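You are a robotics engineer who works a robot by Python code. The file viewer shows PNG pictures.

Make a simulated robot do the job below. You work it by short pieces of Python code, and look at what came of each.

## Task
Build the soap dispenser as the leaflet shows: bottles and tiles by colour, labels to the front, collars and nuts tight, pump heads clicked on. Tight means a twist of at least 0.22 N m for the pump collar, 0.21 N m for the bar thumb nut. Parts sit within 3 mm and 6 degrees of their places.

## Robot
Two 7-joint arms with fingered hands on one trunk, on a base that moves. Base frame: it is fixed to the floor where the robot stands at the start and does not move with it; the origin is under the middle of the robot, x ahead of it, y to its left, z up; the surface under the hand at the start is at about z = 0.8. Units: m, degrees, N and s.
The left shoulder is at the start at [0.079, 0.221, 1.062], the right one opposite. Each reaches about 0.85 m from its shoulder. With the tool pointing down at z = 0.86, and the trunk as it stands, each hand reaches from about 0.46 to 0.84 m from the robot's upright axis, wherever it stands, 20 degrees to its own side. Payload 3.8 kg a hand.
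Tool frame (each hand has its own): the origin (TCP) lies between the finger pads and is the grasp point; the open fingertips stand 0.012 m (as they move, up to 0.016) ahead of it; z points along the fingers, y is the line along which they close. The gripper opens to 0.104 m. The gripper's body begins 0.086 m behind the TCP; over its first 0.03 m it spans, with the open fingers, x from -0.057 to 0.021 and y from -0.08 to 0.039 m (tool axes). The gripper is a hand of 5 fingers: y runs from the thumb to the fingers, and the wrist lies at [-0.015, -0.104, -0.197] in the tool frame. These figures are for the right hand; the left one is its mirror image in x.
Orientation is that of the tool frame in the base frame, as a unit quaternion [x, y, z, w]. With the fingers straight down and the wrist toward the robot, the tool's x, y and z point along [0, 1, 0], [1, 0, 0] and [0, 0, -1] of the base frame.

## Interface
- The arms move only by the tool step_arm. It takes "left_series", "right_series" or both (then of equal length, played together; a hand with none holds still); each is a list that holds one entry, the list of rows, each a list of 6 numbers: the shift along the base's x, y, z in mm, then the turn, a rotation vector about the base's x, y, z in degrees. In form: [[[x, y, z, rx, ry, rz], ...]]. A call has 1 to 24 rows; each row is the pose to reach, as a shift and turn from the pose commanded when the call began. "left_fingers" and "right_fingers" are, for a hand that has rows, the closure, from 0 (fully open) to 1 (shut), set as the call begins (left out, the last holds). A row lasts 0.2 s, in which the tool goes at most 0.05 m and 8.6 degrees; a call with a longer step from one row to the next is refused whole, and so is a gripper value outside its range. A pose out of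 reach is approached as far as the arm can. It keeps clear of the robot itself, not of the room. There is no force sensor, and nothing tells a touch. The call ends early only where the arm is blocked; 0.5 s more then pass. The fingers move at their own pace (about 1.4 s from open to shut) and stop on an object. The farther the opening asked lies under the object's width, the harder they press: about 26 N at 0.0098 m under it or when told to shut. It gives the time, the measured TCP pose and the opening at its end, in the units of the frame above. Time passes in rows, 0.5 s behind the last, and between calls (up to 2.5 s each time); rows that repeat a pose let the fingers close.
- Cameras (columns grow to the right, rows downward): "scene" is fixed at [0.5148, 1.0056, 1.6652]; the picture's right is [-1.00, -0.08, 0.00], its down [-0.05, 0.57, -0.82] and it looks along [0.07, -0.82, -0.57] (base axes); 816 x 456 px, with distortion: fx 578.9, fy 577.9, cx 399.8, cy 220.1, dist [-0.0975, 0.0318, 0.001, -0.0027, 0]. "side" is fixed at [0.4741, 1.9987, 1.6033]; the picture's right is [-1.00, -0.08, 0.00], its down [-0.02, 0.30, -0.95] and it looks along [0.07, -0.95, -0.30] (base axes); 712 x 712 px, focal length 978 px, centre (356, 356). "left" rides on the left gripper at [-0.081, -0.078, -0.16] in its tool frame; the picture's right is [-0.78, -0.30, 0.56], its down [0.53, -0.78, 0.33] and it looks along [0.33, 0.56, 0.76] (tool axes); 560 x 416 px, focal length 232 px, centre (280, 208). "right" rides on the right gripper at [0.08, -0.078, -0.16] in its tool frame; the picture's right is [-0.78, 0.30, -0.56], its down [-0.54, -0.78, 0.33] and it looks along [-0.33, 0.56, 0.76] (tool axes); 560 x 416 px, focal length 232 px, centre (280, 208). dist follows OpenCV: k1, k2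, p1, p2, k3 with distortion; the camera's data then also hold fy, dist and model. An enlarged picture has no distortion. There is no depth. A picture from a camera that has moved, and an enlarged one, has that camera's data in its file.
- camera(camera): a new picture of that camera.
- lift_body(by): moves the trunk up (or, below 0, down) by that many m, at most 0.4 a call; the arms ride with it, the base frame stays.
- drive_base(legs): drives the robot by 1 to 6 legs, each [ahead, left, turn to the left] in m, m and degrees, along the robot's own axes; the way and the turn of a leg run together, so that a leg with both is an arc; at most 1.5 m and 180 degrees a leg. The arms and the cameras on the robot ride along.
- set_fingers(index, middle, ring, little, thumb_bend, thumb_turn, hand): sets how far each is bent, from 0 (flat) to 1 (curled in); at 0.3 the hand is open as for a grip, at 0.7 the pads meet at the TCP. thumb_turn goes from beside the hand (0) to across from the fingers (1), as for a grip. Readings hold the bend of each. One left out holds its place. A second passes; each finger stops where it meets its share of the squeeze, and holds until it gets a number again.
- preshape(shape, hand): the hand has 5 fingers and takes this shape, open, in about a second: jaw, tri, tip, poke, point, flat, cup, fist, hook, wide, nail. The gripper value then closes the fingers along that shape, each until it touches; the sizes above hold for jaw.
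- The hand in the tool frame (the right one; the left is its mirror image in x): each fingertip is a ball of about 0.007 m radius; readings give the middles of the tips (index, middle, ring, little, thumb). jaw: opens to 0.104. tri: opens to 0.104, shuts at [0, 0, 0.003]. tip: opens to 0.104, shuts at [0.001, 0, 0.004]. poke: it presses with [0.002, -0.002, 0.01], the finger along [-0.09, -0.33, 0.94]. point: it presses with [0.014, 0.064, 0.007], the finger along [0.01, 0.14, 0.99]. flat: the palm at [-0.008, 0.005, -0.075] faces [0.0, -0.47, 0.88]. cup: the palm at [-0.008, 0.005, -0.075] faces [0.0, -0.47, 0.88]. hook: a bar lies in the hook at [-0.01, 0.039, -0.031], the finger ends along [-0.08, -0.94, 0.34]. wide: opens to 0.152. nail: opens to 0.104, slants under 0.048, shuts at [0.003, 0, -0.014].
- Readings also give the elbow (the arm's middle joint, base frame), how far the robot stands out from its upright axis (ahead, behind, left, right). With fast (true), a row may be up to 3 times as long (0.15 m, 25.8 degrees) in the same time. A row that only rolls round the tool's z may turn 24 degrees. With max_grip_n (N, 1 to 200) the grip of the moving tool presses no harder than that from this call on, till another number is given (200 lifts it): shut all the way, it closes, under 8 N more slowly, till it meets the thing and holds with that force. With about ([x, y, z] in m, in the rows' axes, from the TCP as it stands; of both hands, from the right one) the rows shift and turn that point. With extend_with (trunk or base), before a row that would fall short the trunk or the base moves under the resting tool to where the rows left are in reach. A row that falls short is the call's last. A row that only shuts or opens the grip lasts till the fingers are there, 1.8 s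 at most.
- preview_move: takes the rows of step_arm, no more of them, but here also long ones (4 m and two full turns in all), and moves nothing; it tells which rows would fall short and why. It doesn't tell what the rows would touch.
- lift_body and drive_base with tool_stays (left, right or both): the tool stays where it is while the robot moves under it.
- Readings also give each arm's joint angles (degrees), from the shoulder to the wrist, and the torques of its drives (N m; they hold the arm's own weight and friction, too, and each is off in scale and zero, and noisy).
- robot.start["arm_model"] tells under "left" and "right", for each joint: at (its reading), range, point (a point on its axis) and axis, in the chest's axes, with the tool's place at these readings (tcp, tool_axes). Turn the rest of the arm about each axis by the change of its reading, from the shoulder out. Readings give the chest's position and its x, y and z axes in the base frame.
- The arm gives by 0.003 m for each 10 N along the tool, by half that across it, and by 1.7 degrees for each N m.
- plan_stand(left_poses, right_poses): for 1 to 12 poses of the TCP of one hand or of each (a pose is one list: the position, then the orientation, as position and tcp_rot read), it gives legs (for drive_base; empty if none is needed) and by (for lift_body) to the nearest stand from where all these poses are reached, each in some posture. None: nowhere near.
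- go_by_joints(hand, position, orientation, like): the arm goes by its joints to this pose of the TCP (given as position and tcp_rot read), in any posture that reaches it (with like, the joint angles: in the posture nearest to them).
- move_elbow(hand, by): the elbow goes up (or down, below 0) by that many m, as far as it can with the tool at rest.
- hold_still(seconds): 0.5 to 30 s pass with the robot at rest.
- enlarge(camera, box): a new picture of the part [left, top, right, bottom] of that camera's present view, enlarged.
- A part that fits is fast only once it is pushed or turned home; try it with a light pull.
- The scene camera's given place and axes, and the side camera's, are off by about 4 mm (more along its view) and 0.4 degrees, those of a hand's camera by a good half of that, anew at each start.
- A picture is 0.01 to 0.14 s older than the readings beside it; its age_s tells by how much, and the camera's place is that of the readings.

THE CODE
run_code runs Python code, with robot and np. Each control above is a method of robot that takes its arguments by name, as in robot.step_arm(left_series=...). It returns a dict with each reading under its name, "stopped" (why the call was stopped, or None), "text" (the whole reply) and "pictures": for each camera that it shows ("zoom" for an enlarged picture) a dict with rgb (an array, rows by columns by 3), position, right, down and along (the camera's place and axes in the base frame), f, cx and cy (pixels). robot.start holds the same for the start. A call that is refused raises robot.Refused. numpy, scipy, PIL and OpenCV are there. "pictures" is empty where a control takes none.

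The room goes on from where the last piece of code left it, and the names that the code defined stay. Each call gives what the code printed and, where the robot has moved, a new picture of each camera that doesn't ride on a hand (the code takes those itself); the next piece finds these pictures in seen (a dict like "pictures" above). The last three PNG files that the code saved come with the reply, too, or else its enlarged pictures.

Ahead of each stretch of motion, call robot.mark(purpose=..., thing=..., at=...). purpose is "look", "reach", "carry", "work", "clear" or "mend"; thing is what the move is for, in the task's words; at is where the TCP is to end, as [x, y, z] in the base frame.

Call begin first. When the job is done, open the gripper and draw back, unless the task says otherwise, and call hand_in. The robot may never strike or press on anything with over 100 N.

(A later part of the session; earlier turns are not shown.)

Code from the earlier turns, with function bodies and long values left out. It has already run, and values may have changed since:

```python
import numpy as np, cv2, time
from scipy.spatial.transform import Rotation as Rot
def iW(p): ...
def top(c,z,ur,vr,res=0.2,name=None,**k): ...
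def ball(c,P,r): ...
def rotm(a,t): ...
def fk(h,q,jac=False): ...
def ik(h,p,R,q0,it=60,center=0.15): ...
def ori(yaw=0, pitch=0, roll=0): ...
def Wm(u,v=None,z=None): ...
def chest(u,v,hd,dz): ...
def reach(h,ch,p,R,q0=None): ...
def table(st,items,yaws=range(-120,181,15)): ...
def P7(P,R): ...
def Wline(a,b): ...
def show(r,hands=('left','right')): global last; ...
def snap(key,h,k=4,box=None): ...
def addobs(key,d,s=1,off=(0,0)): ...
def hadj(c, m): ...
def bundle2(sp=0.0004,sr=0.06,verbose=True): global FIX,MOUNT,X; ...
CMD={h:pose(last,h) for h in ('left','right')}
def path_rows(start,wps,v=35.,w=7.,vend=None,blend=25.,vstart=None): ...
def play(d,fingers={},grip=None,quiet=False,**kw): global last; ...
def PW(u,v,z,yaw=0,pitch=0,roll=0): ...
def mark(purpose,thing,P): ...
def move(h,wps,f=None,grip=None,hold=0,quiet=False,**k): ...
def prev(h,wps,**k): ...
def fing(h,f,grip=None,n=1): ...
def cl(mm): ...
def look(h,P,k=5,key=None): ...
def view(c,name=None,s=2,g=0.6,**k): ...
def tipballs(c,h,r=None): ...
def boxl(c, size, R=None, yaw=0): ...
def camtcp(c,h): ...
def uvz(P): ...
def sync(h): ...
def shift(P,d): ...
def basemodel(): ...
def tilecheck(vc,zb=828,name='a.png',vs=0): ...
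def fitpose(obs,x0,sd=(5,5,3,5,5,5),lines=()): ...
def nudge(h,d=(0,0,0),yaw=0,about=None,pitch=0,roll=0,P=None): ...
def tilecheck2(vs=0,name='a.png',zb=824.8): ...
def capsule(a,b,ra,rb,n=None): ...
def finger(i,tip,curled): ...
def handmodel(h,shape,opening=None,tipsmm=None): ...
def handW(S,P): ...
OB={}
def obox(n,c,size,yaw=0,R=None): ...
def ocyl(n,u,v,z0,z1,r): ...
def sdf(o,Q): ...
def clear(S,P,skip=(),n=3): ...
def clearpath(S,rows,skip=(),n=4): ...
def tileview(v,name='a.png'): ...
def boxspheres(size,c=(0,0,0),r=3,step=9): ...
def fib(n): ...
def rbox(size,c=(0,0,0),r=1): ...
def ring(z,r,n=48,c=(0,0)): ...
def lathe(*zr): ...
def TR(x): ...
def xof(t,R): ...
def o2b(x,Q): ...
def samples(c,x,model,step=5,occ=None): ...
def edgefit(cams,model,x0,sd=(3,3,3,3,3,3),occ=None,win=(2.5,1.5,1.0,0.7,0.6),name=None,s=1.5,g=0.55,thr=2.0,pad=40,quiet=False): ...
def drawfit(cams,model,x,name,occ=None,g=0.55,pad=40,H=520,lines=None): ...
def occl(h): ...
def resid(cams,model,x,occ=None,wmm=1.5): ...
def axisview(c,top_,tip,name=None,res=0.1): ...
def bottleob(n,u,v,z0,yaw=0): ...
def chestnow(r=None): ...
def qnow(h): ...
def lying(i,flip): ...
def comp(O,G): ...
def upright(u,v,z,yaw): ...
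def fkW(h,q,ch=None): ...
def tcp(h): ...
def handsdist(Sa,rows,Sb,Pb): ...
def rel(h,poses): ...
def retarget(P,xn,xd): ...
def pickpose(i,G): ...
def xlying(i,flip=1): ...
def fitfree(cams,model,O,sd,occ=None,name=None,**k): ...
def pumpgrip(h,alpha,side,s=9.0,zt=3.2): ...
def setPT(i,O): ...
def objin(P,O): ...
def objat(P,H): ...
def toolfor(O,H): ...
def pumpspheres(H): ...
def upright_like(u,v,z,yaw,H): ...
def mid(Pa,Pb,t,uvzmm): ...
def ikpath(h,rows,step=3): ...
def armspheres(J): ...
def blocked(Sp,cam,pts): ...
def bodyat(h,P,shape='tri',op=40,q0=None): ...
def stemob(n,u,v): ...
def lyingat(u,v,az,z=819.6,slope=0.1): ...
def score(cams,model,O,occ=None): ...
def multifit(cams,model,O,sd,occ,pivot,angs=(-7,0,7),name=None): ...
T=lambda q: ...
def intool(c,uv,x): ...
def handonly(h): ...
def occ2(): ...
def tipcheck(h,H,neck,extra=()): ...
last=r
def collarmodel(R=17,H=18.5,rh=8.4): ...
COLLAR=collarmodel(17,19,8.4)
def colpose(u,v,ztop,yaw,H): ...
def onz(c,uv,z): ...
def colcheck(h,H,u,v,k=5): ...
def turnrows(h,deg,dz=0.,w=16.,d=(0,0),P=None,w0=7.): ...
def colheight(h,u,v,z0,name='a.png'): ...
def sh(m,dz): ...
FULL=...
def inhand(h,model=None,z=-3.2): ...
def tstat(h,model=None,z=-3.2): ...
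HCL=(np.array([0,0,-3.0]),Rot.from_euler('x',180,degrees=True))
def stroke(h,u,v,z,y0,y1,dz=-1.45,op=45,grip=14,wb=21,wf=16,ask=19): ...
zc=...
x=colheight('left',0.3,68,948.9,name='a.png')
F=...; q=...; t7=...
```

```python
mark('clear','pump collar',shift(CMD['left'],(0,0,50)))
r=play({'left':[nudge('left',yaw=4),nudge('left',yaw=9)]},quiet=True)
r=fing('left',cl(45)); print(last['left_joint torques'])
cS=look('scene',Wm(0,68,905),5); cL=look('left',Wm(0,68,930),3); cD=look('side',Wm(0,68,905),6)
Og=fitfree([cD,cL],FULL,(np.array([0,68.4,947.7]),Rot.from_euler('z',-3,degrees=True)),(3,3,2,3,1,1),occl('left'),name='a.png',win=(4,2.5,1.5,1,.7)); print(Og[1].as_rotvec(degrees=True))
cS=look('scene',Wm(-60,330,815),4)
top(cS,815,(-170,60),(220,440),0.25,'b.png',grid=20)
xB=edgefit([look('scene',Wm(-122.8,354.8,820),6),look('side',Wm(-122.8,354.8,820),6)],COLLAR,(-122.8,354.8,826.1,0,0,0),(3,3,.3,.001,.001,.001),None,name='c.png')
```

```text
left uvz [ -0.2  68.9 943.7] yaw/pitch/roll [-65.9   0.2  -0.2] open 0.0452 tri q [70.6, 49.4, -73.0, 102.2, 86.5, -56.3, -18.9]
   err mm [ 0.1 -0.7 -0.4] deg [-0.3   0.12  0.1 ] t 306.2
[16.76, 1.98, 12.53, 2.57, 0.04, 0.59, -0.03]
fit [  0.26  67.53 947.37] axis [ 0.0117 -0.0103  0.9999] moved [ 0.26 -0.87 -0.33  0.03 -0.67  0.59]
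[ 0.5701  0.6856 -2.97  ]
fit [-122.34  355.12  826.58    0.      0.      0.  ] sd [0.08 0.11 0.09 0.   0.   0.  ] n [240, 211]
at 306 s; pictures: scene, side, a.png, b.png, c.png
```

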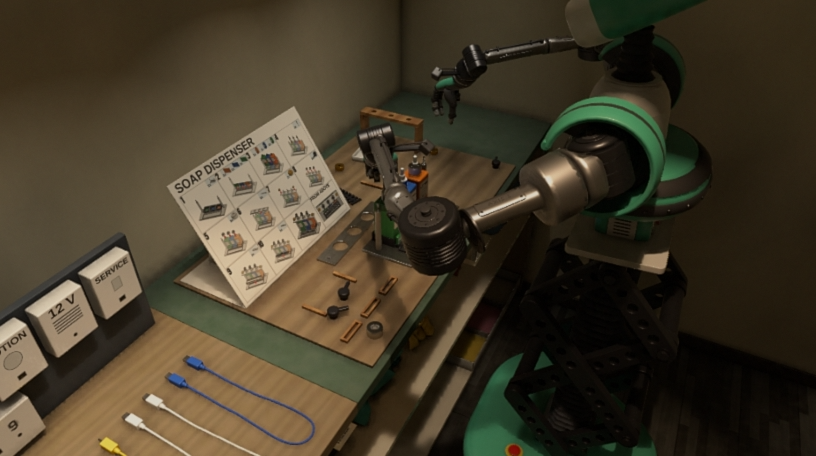

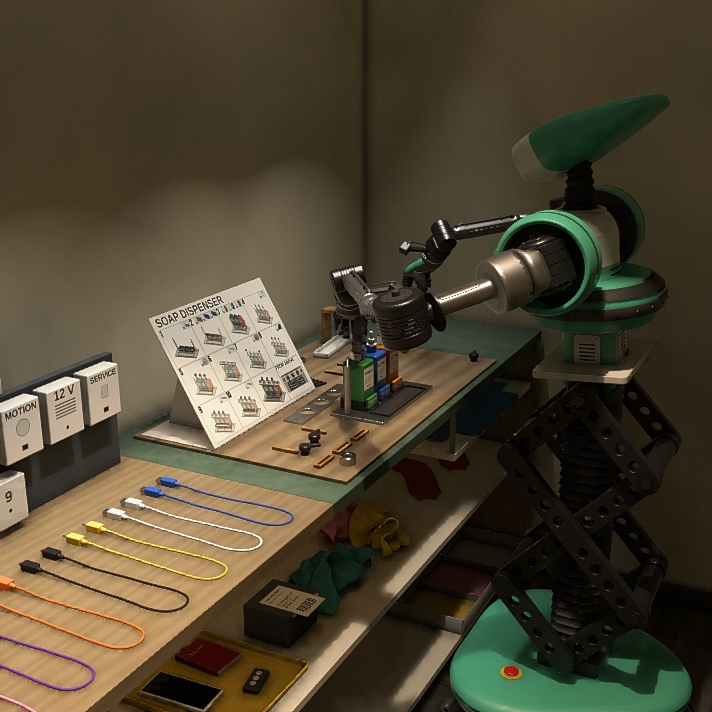

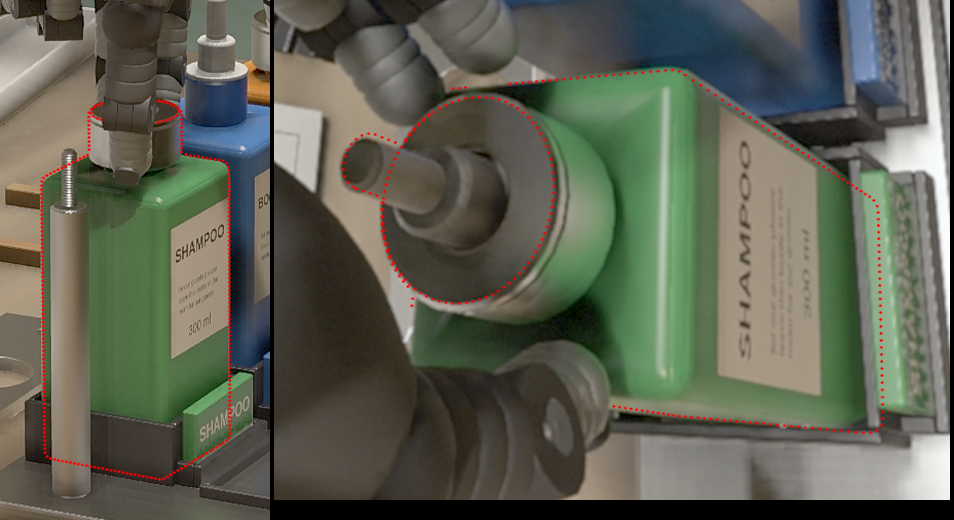

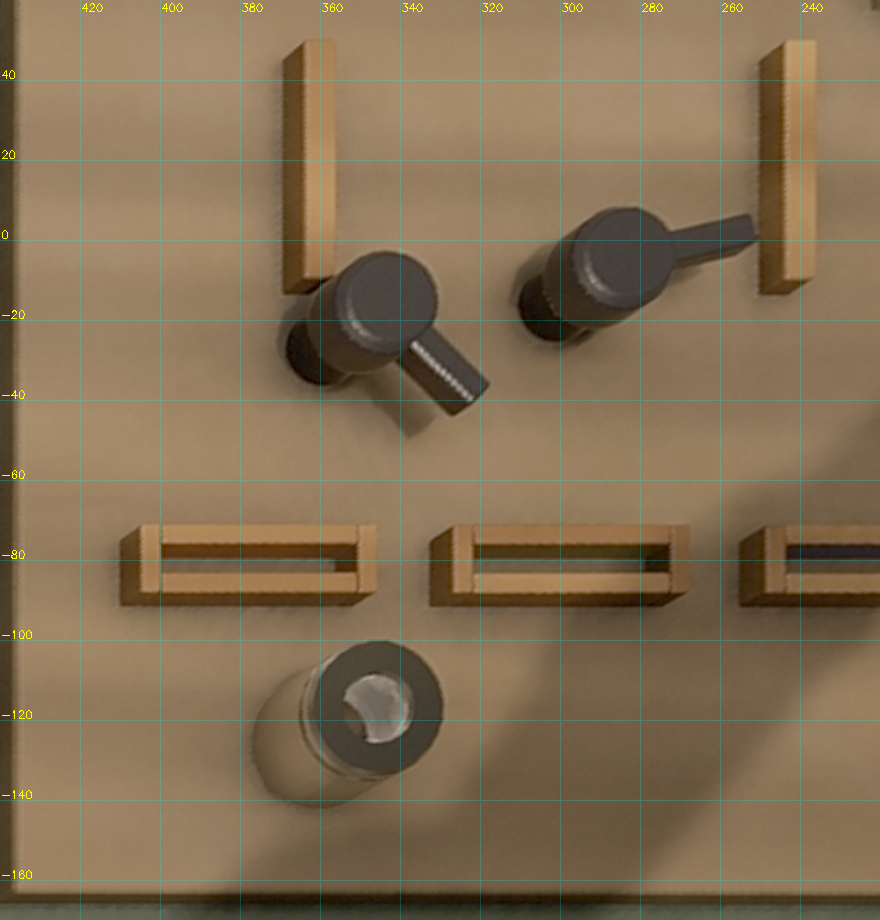

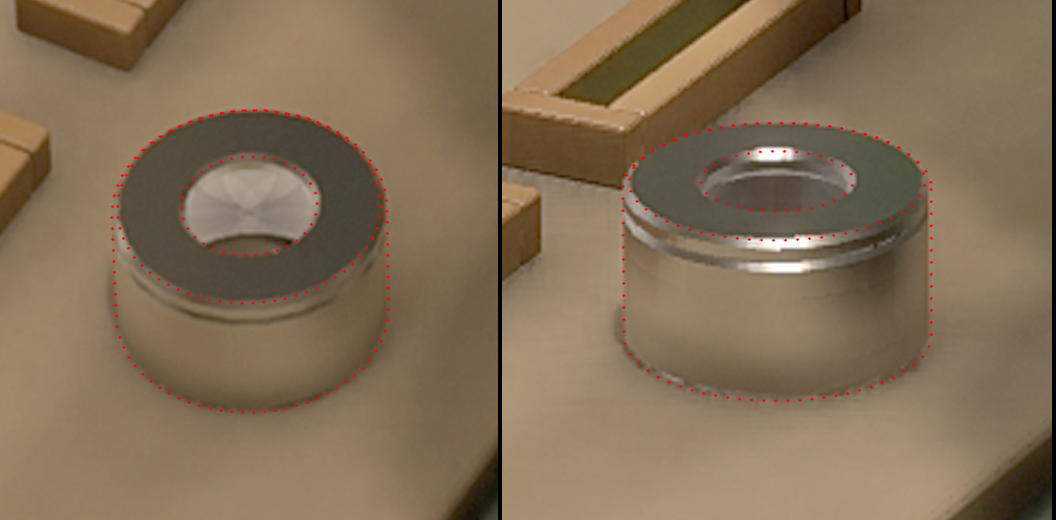

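```python
ocyl('c_green',0.2,68,928.7,947.7,17); OB.pop('colB',None); print(OB['tiles'])
c0=CMD['left']; gB=PW(-122.4,355.3,822.8,-78)
wps=[shift(c0,(0,2,50)),mid(c0,gB,0.5,(-55,220,985)),shift(gB,(0,-5,60)),shift(gB,(0,0,25)),gB]
rows=path_rows(c0,wps,vend=4); print(len(rows),clearpath(handmodel('left','tri',48),rows)); prev('left',wps)
mark('reach','pump collar',gB)
r=play({'left':rows},{'left':cl(48)})
cL=look('left',Wm(-122.4,355,820),5); cS=look('scene',Wm(-122.4,355,820),6); cD=look('side',Wm(-122.4,355,820),6)
xa=edgefit([cS,cD,cL],COLLAR,(-122.4,355,826.3,0,0,0),(2,2,1,.001,.001,.001),occl('left'),name='a.png',pad=70); print(uvz(tcp('left')),inhand('left'))
```

```text
('box', array([-34.7,   0. , 829. ]), array([ 3.  , 92.5 , 14.25]), array([[1., 0., 0.],
       [0., 1., 0.],
       [0., 0., 1.]]))
15 [(2.4, 'board', (0, -30, 5), 14), (8.4, 'p_greenc', (-9, 30, 5), 2), (9.8, 'c_green', (-9, 30, 5), 0), (15.0, 'p_greenb', (8, 29, 5), 0)]
every row is in reach
left fingertips at the last pose, as now bent (base frame): [[0.618, 0.174, 0.82], [0.635, 0.171, 0.82], [0.658, 0.204, 0.88], [0.67, 0.203, 0.886], [0.638, 0.232, 0.82]]
left uvz [-122.2  353.4  823.3] yaw/pitch/roll [-78.1   0.   -0.2] open 0.047 tri q [46.4, 84.6, -71.7, 95.4, 126.0, -53.4, -90.5]
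   err mm [ 0.2 -1.9  0.5] deg [-0.07  0.22 -0.06] t 309.7
fit [-121.76  354.72  826.4    -0.      0.      0.  ] sd [0.07 0.07 0.09 0.   0.   0.  ] n [105, 102, 243]
[-121.97  353.02  823.42  -78.05    0.07   -0.14] [ 0.8892 -2.2115 -3.0427]
at 310 s; pictures: scene, side, a.png, c.png
```

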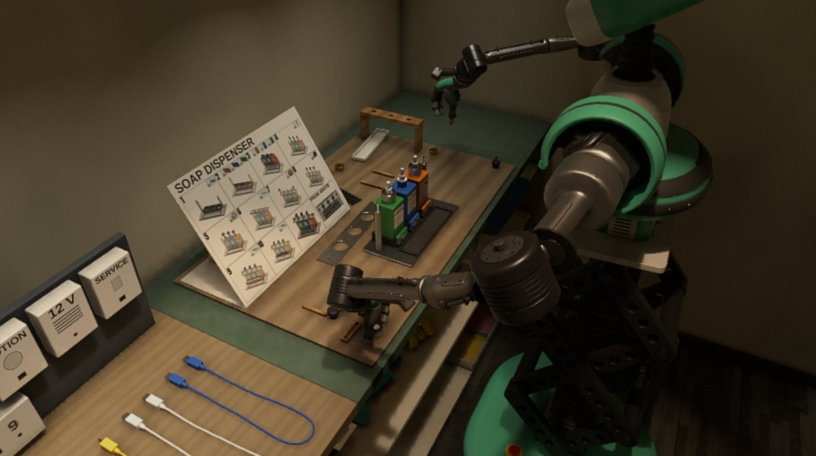

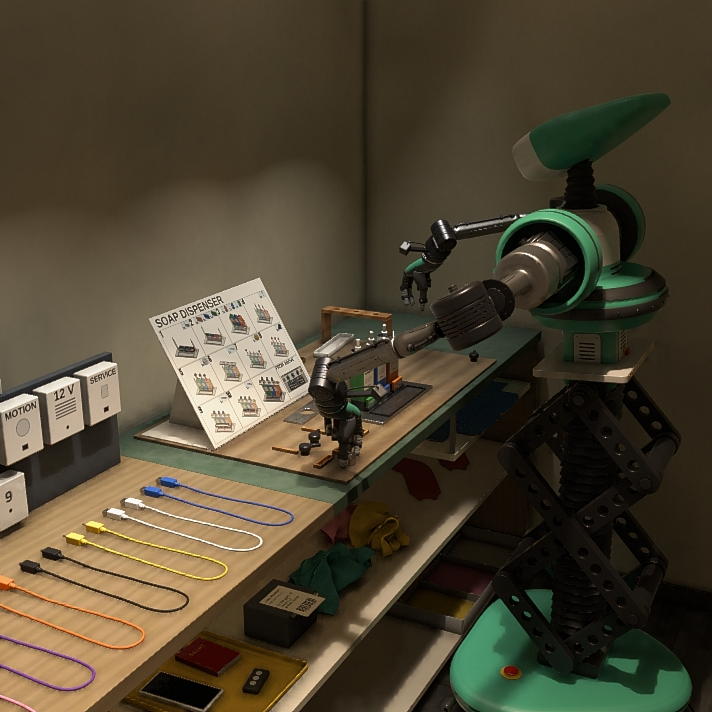

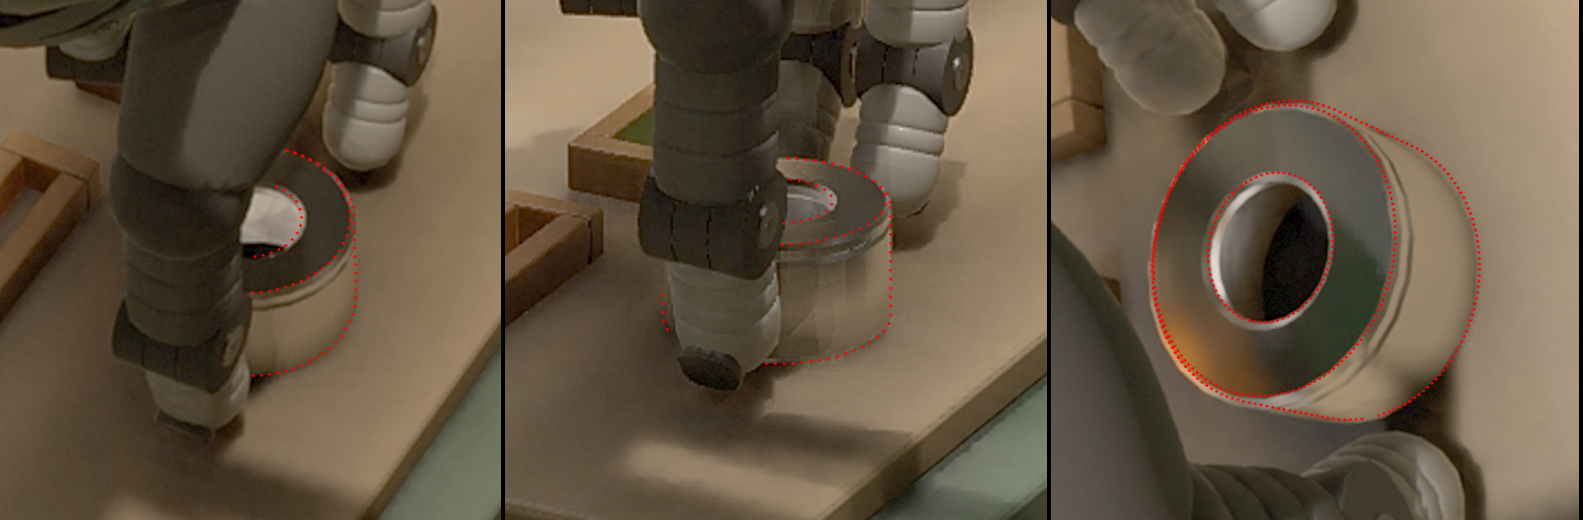

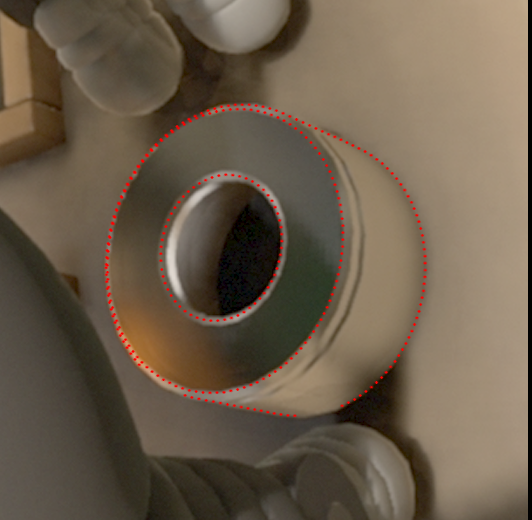

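```python
look('scene',Wm(90,85,812),3,key='Sbar'); look('side',Wm(90,85,812),6,key='Dbar'); look('scene',Wm(90,150,812),6,key='Sbar2')
look('scene',Wm(0,0,940),5,key='Stop'); look('side',Wm(0,0,940),6,key='Dtop')
cl0=shift(CMD['left'],(0,0.8,0))
g=colpose(0.2,0.0,980,18,HCL)
rl=path_rows(cl0,[shift(cl0,(0,0,60)),mid(cl0,g,0.5,(-70,190,1015)),mid(cl0,g,0.95,(-4,10,1022)),shift(g,(0,0,25)),g],vend=5)
SL=np.vstack([handmodel('left','tri',25),[[0,0,7,19]]])
print(len(rl),clearpath(SL,rl[:-2]))
turn=[PW(0.2,0,948,y) for y in np.linspace(18,-150,10)]
print(robot.preview_move(left_series=[rel('left',rl[::2]+[g]+turn)])['text'][:200]); ikpath('left',rl[::2]+[g]+turn,1)
print([ (y,clear(handmodel('left','tri',45),PW(0.2,0,944,y),skip=('p_blue','b_blue'),n=1)[0][:2]) for y in range(30,-166,-15)])
print(min(handsdist(SL,[a],handonly('right'),CMD['right']) for a in rl+turn))
```

```text
18 [(4.8, 'p_bluec', (0, 0, 7), 15), (11.0, 'board', (0, 0, 7), 0), (20.8, 'p_blueb', (0, 0, 7), 15), (27.1, 'p_greenc', (0, 0, 7), 12)]
every row is in reach
left fingertips at the last pose, as now bent (base frame): [[0.577, -0.169, 0.945], [0.578, -0.186, 0.945], [0.618, -0.198, 1.004], [0.62, -0.208, 1.011], [0.638, -0.17, 0.946]]
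ik margin/elbow z 38/1191 37/1213 26/1220 18/1212 12/1184 13/1152 20/1162 22/1208 24/1221 27/1227 28/1211 34/1196 33/1179 35/1167 41/1158 49/1144 47/1133 36/1136 25/1150 16/1168 16/1171 [  85.   11.  -85.   52.  116.  -99. -108.]
[(30, (11.7, 'p_greenc')), (15, (11.8, 'p_greenc')), (0, (19.4, 'p_greenc')), (-15, (21.5, 'b_orange')), (-30, (16.2, 'b_orange')), (-45, (12.5, 'b_orange')), (-60, (10.5, 'b_orange')), (-75, (8.3, 'c_orange')), (-90, (8.0, 'p_orangec')), (-105, (6.0, 'c_orange')), (-120, (9.3, 'c_orange')), (-135, (13.0, 'b_orange')), (-150, (11.8, 'p_orangec')), (-165, (11.8, 'p_orangec'))]
98.7
at 310 s; pictures: scene, side, 921_zoom.png, 922_zoom.png, 923_zoom.png
```

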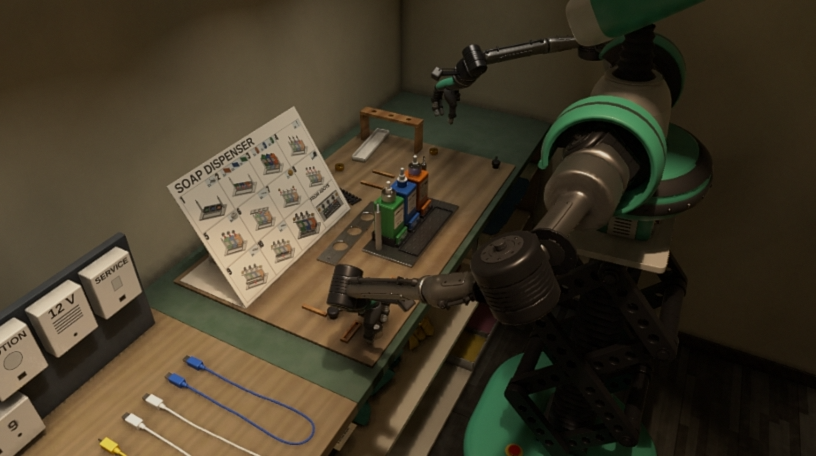

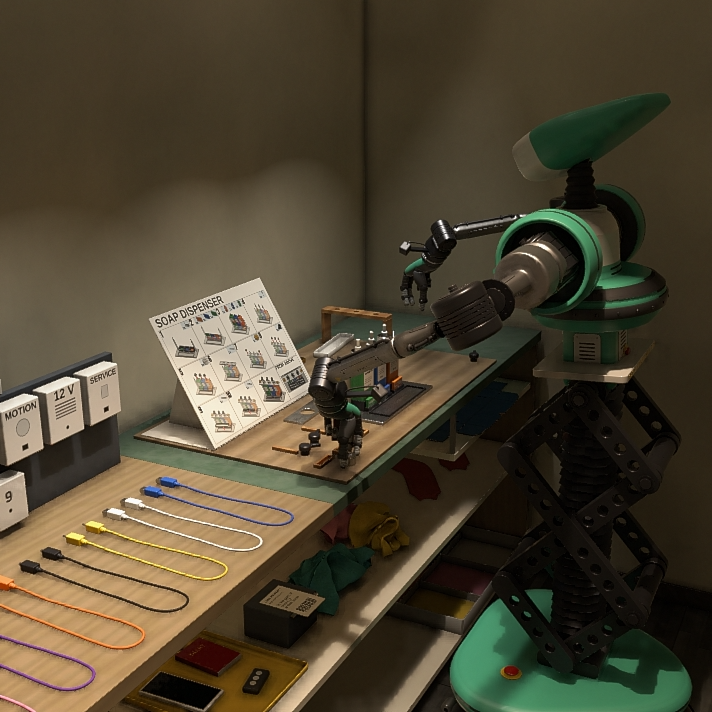

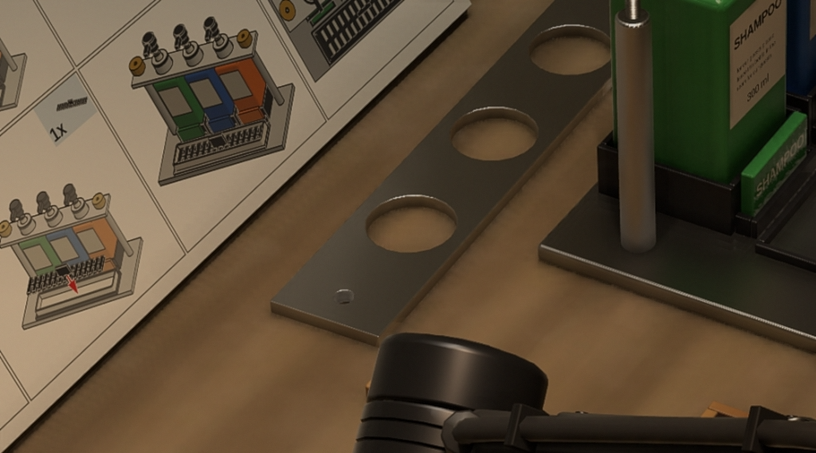

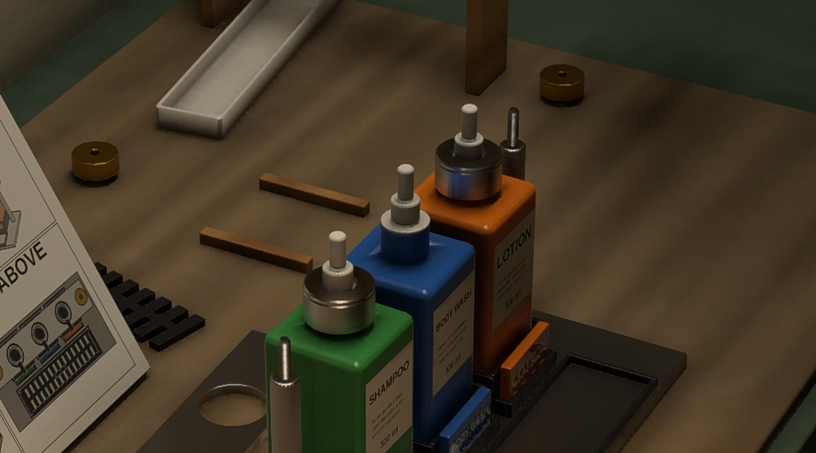

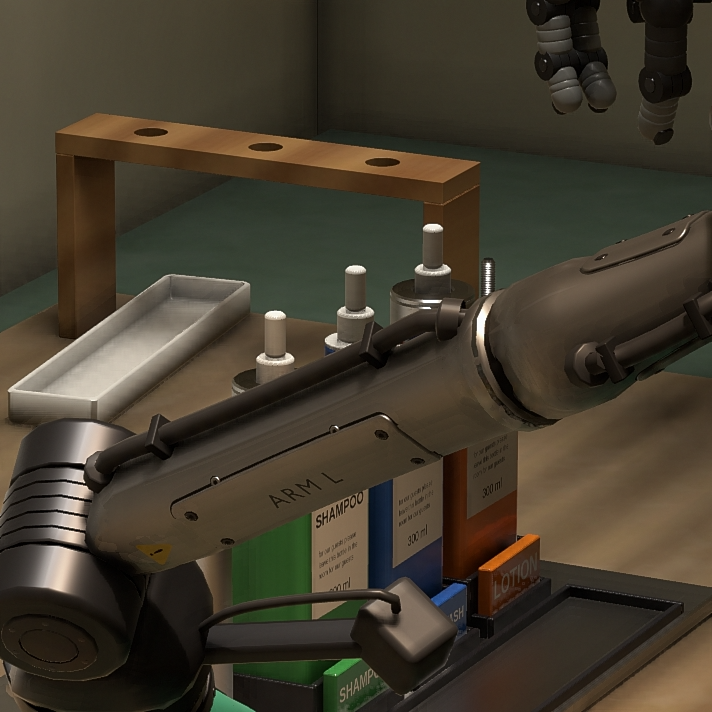

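```python
r=play({'left':[cl0]*3},{'left':1.0},grip=14,quiet=True); print(last['left_opening'])
mark('carry','pump collar',PW(0.2,0,954))
if 0.02<last['left_opening']<0.034:
    r=play({'left':rl})
    x,cH,cS,cD=colcheck('left',HCL,0.7,-1.1)
```

```text
0.0243
left uvz [  3.1  -0.9 978. ] yaw/pitch/roll [18.1 -0.2  0.2] open 0.0258 tri q [72.8, 23.5, -74.7, 106.2, 34.9, -102.7, 88.3]
   err mm [ 2.9 -0.9  1. ] deg [0.1  0.21 0.1 ] t 316.0
by hand pose [  2.8  -1.4 980.7] collar [  1.84  -1.5  980.34  -0.    -0.2   -0.52] hand cam: collar [ 1.75 -1.54] stem [ 0.83 -0.18] stem-collar [-0.92  1.36]
torques [18.09, 0.91, 11.75, 3.21, -0.58, 0.06, -0.09]
at 316 s; pictures: scene, side, a.png, b.png
```

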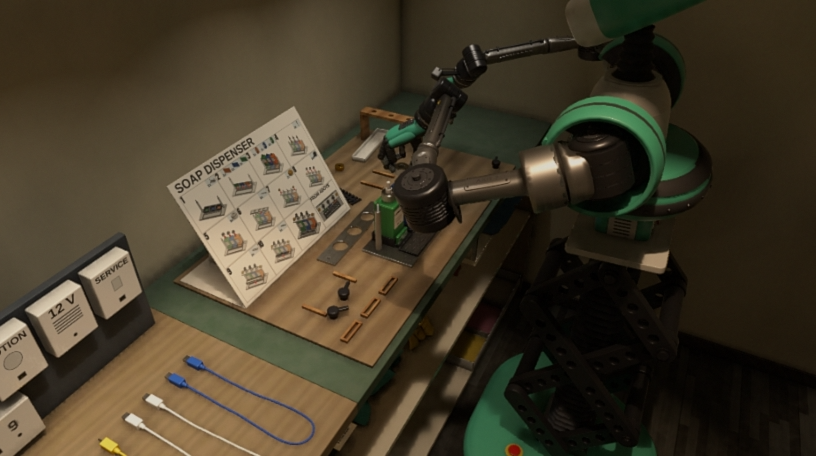

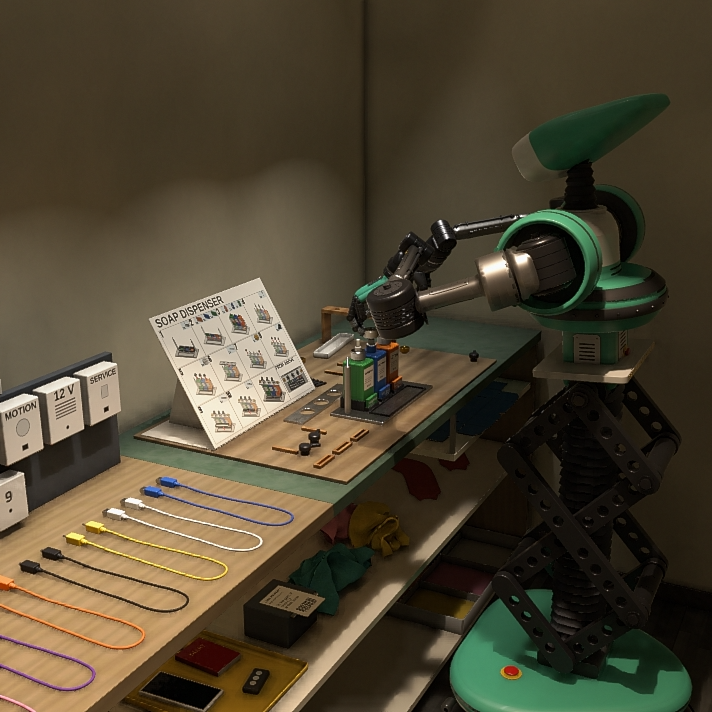

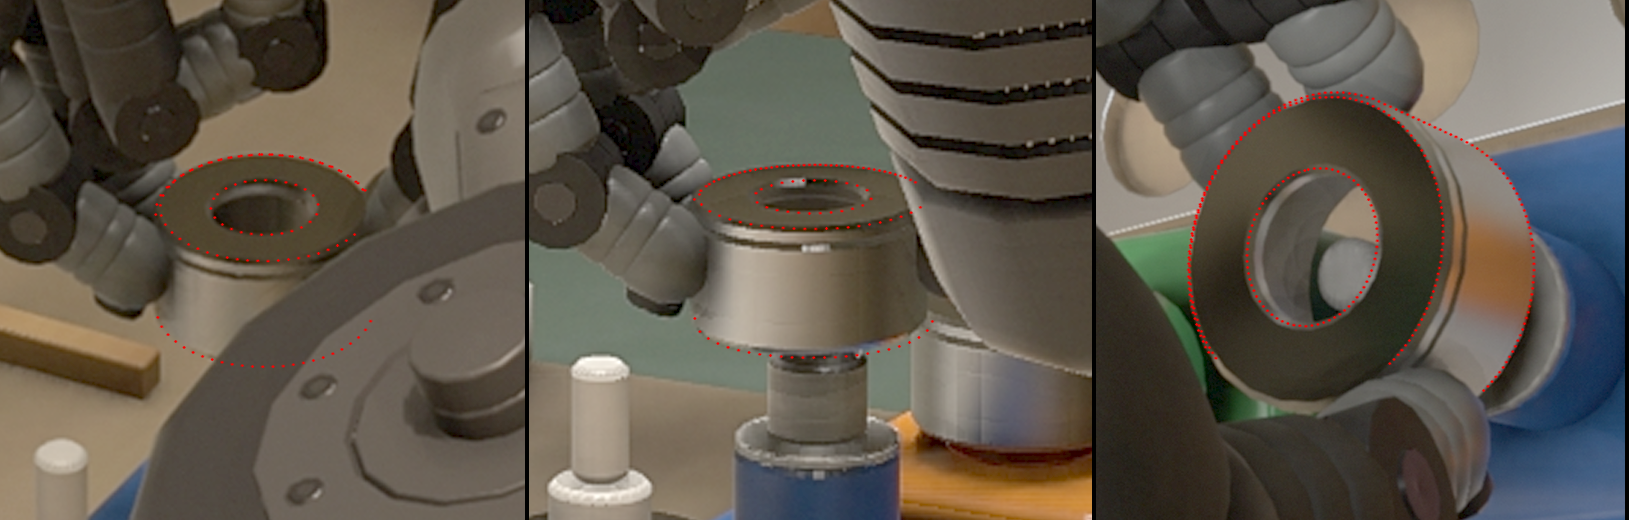

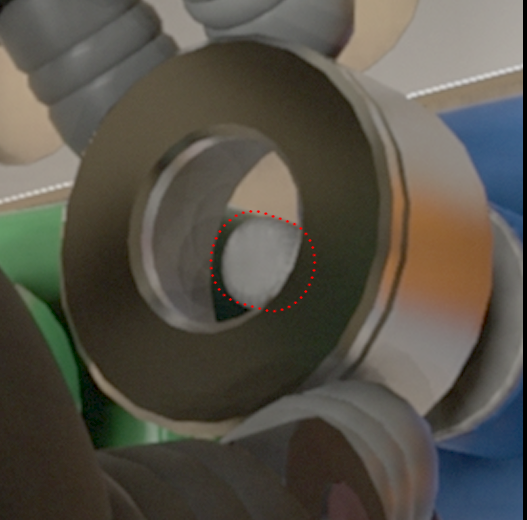

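```python
c0=CMD['left']
r=move('left',[shift(c0,(-1.0,0.4,-3)),shift(c0,(-1.0,0.4,-13.5))],v=5,vend=3,vstart=3,blend=3)
x,cH,cS,cD=colcheck('left',HCL,0.7,-1.1)
```

```text
left uvz [ -2.   -1.8 964.7] yaw/pitch/roll [18.1 -0.2  0.2] open 0.0258 tri q [71.4, 23.9, -75.7, 106.6, 33.6, -101.8, 89.1]
   err mm [-1.2 -2.2  1.2] deg [0.1  0.21 0.1 ] t 317.1
by hand pose [ -1.9  -1.2 967.7] collar [ -2.39  -0.18 967.24  -0.     0.17  -0.94] hand cam: collar [-2.43 -0.21] stem [0.23 0.64] stem-collar [2.66 0.84]
torques [17.23, 0.84, 11.25, 3.14, -0.67, 0.12, 0.0]
at 317 s; pictures: scene, side, a.png, b.png
```

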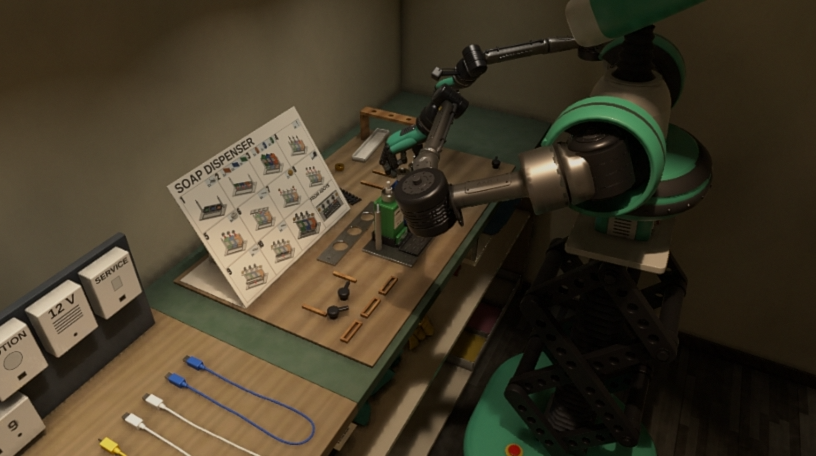

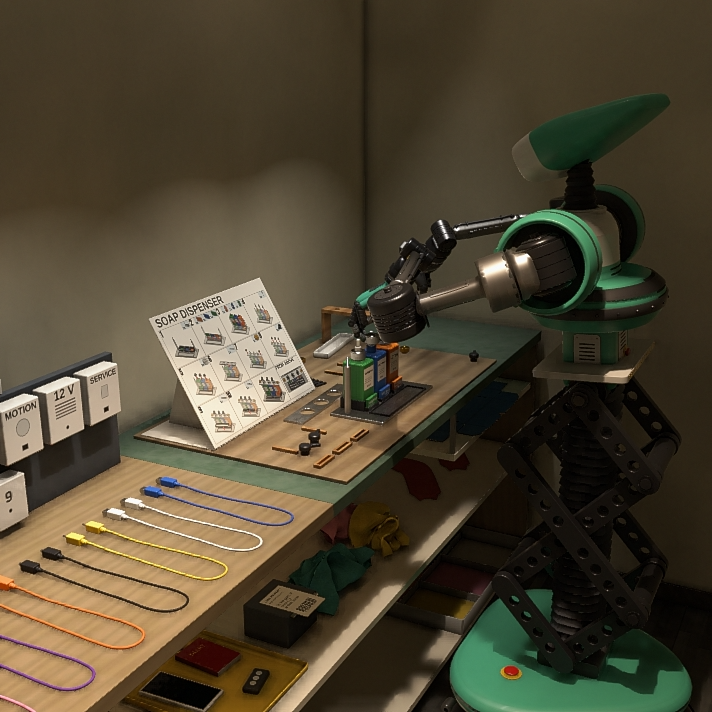

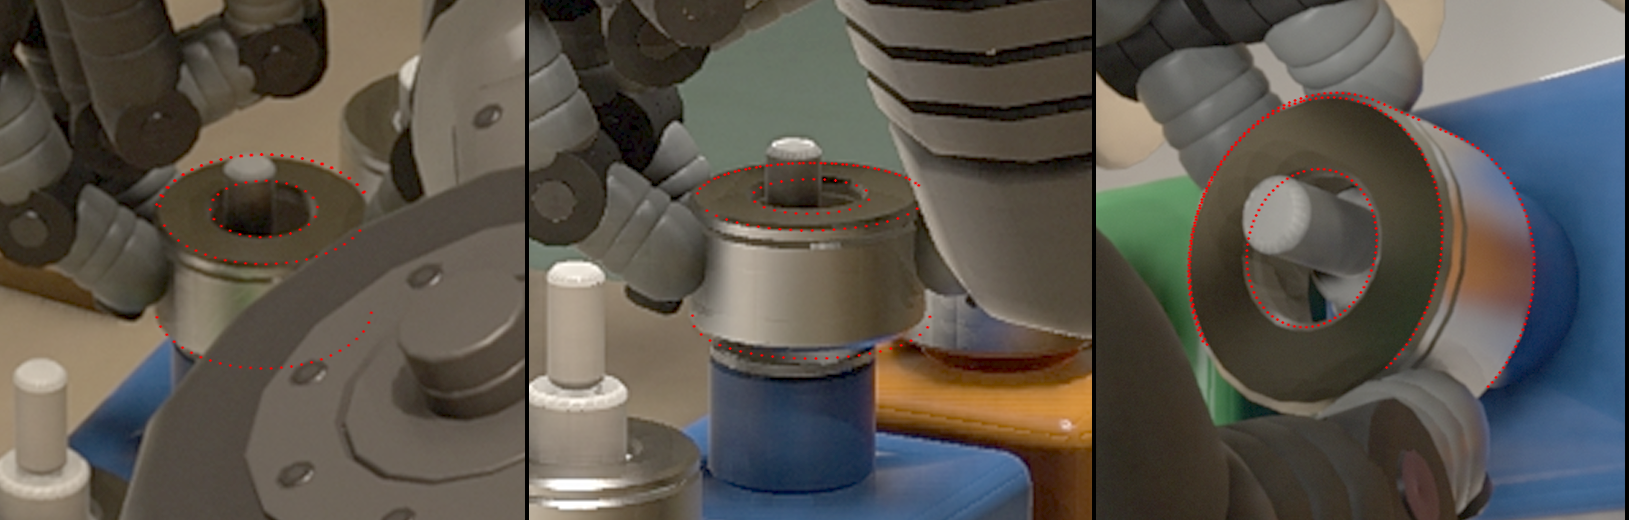

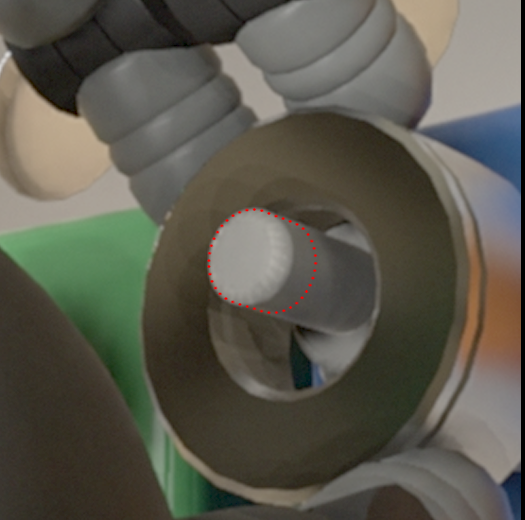

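```python
r=move('left',[shift(CMD['left'],(2.1,0.5,-1.2))],v=3,vend=2,vstart=2)
x,cH,cS,cD=colcheck('left',HCL,0.7,-1.1)
```

```text
left uvz [  1.4  -0.5 962.5] yaw/pitch/roll [18.1 -0.2  0.2] open 0.0258 tri q [71.3, 23.9, -75.8, 106.2, 33.4, -101.4, 88.9]
   err mm [ 0.1 -1.4  0.2] deg [0.1  0.21 0.1 ] t 317.8
by hand pose [  0.9  -0.7 964.7] collar [ -0.17  -0.94 964.37   0.     0.39  -1.21] hand cam: collar [-0.52 -0.92] stem [-0.41 -1.74] stem-collar [ 0.12 -0.82]
torques [16.8, 0.85, 11.22, 2.82, -0.66, 0.14, -0.06]
at 318 s; pictures: scene, side, a.png, b.png
```

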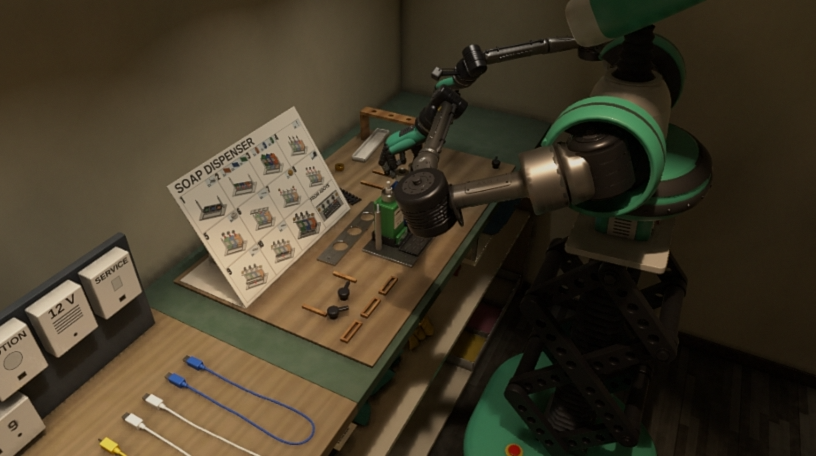

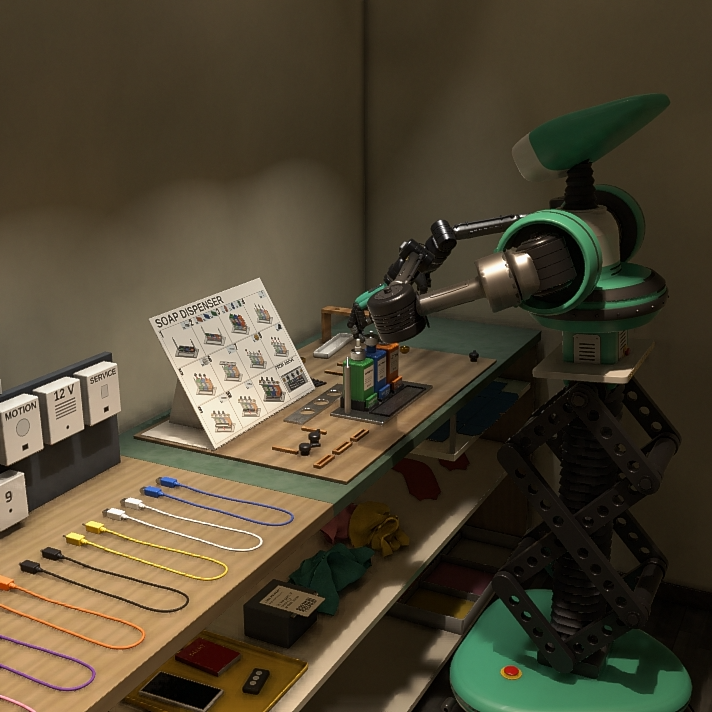

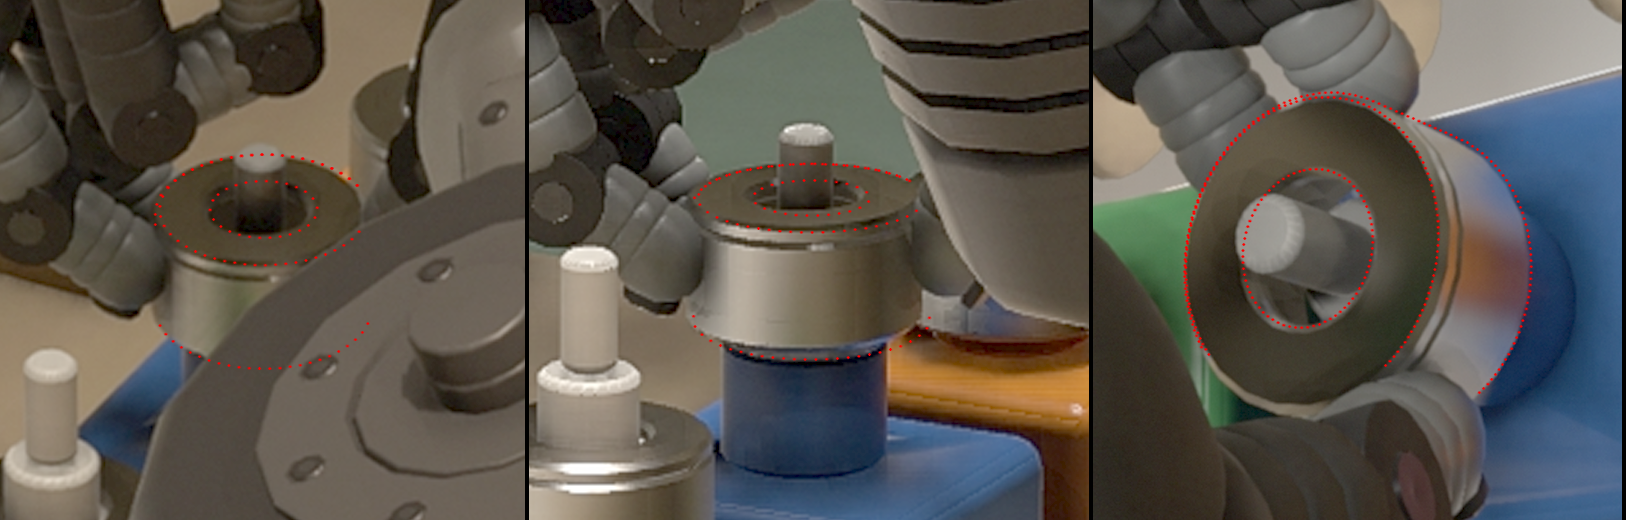

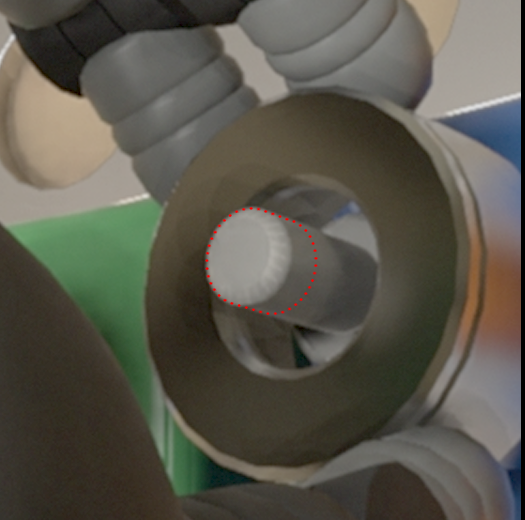

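```python
T0=np.array(last['left_joint torques'])
r=move('left',[shift(CMD['left'],(0,-0.2,-9.6))],v=4,vend=2.5,vstart=3)
print(np.array(last['left_joint torques'])-T0)
x,cH,cS,cD=colcheck('left',HCL,0.7,-1.1)
if x[2]<958.6:
    mark('work','pump collar',CMD['left'])
    r=play({'left':turnrows('left',-166,-1.3,w=16,d=(-1.0,0.3))})
    x=colheight('left',0.3,-0.5,956,name='c.png')
```

```text
left uvz [  1.1  -1.1 954. ] yaw/pitch/roll [18.1 -0.1  0.1] open 0.0257 tri q [70.6, 23.9, -76.3, 105.7, 32.6, -100.6, 89.1]
   err mm [-0.2 -1.8  1.3] deg [0.05 0.1  0.1 ] t 318.6
[-1.33 -0.33 -1.21 -0.76  0.12 -0.16 -0.04]
by hand pose [  1.3  -0.5 957.5] collar [  0.81   0.48 957.83  -0.    -0.53  -0.28] hand cam: collar [0.84 0.49] stem [1.79 1.79] stem-collar [0.95 1.3 ]
torques [15.47, 0.52, 10.01, 2.06, -0.54, -0.02, -0.1]
left uvz [  1.2  -0.1 953.8] yaw/pitch/roll [-148.     0.5    0.1] open 0.026 tri q [80.5, 11.3, -75.3, 52.6, 108.3, -102.0, -104.4]
   err mm [ 0.9 -1.1  2.4] deg [-0.37  0.36 -0.03] t 321.4
collar [  1.55   0.3  956.6    0.    -0.73   0.72] torques [19.62, 0.63, 7.27, 1.5, -0.09, 0.09, -0.17]
at 321 s; pictures: scene, side, a.png, b.png, c.png
```

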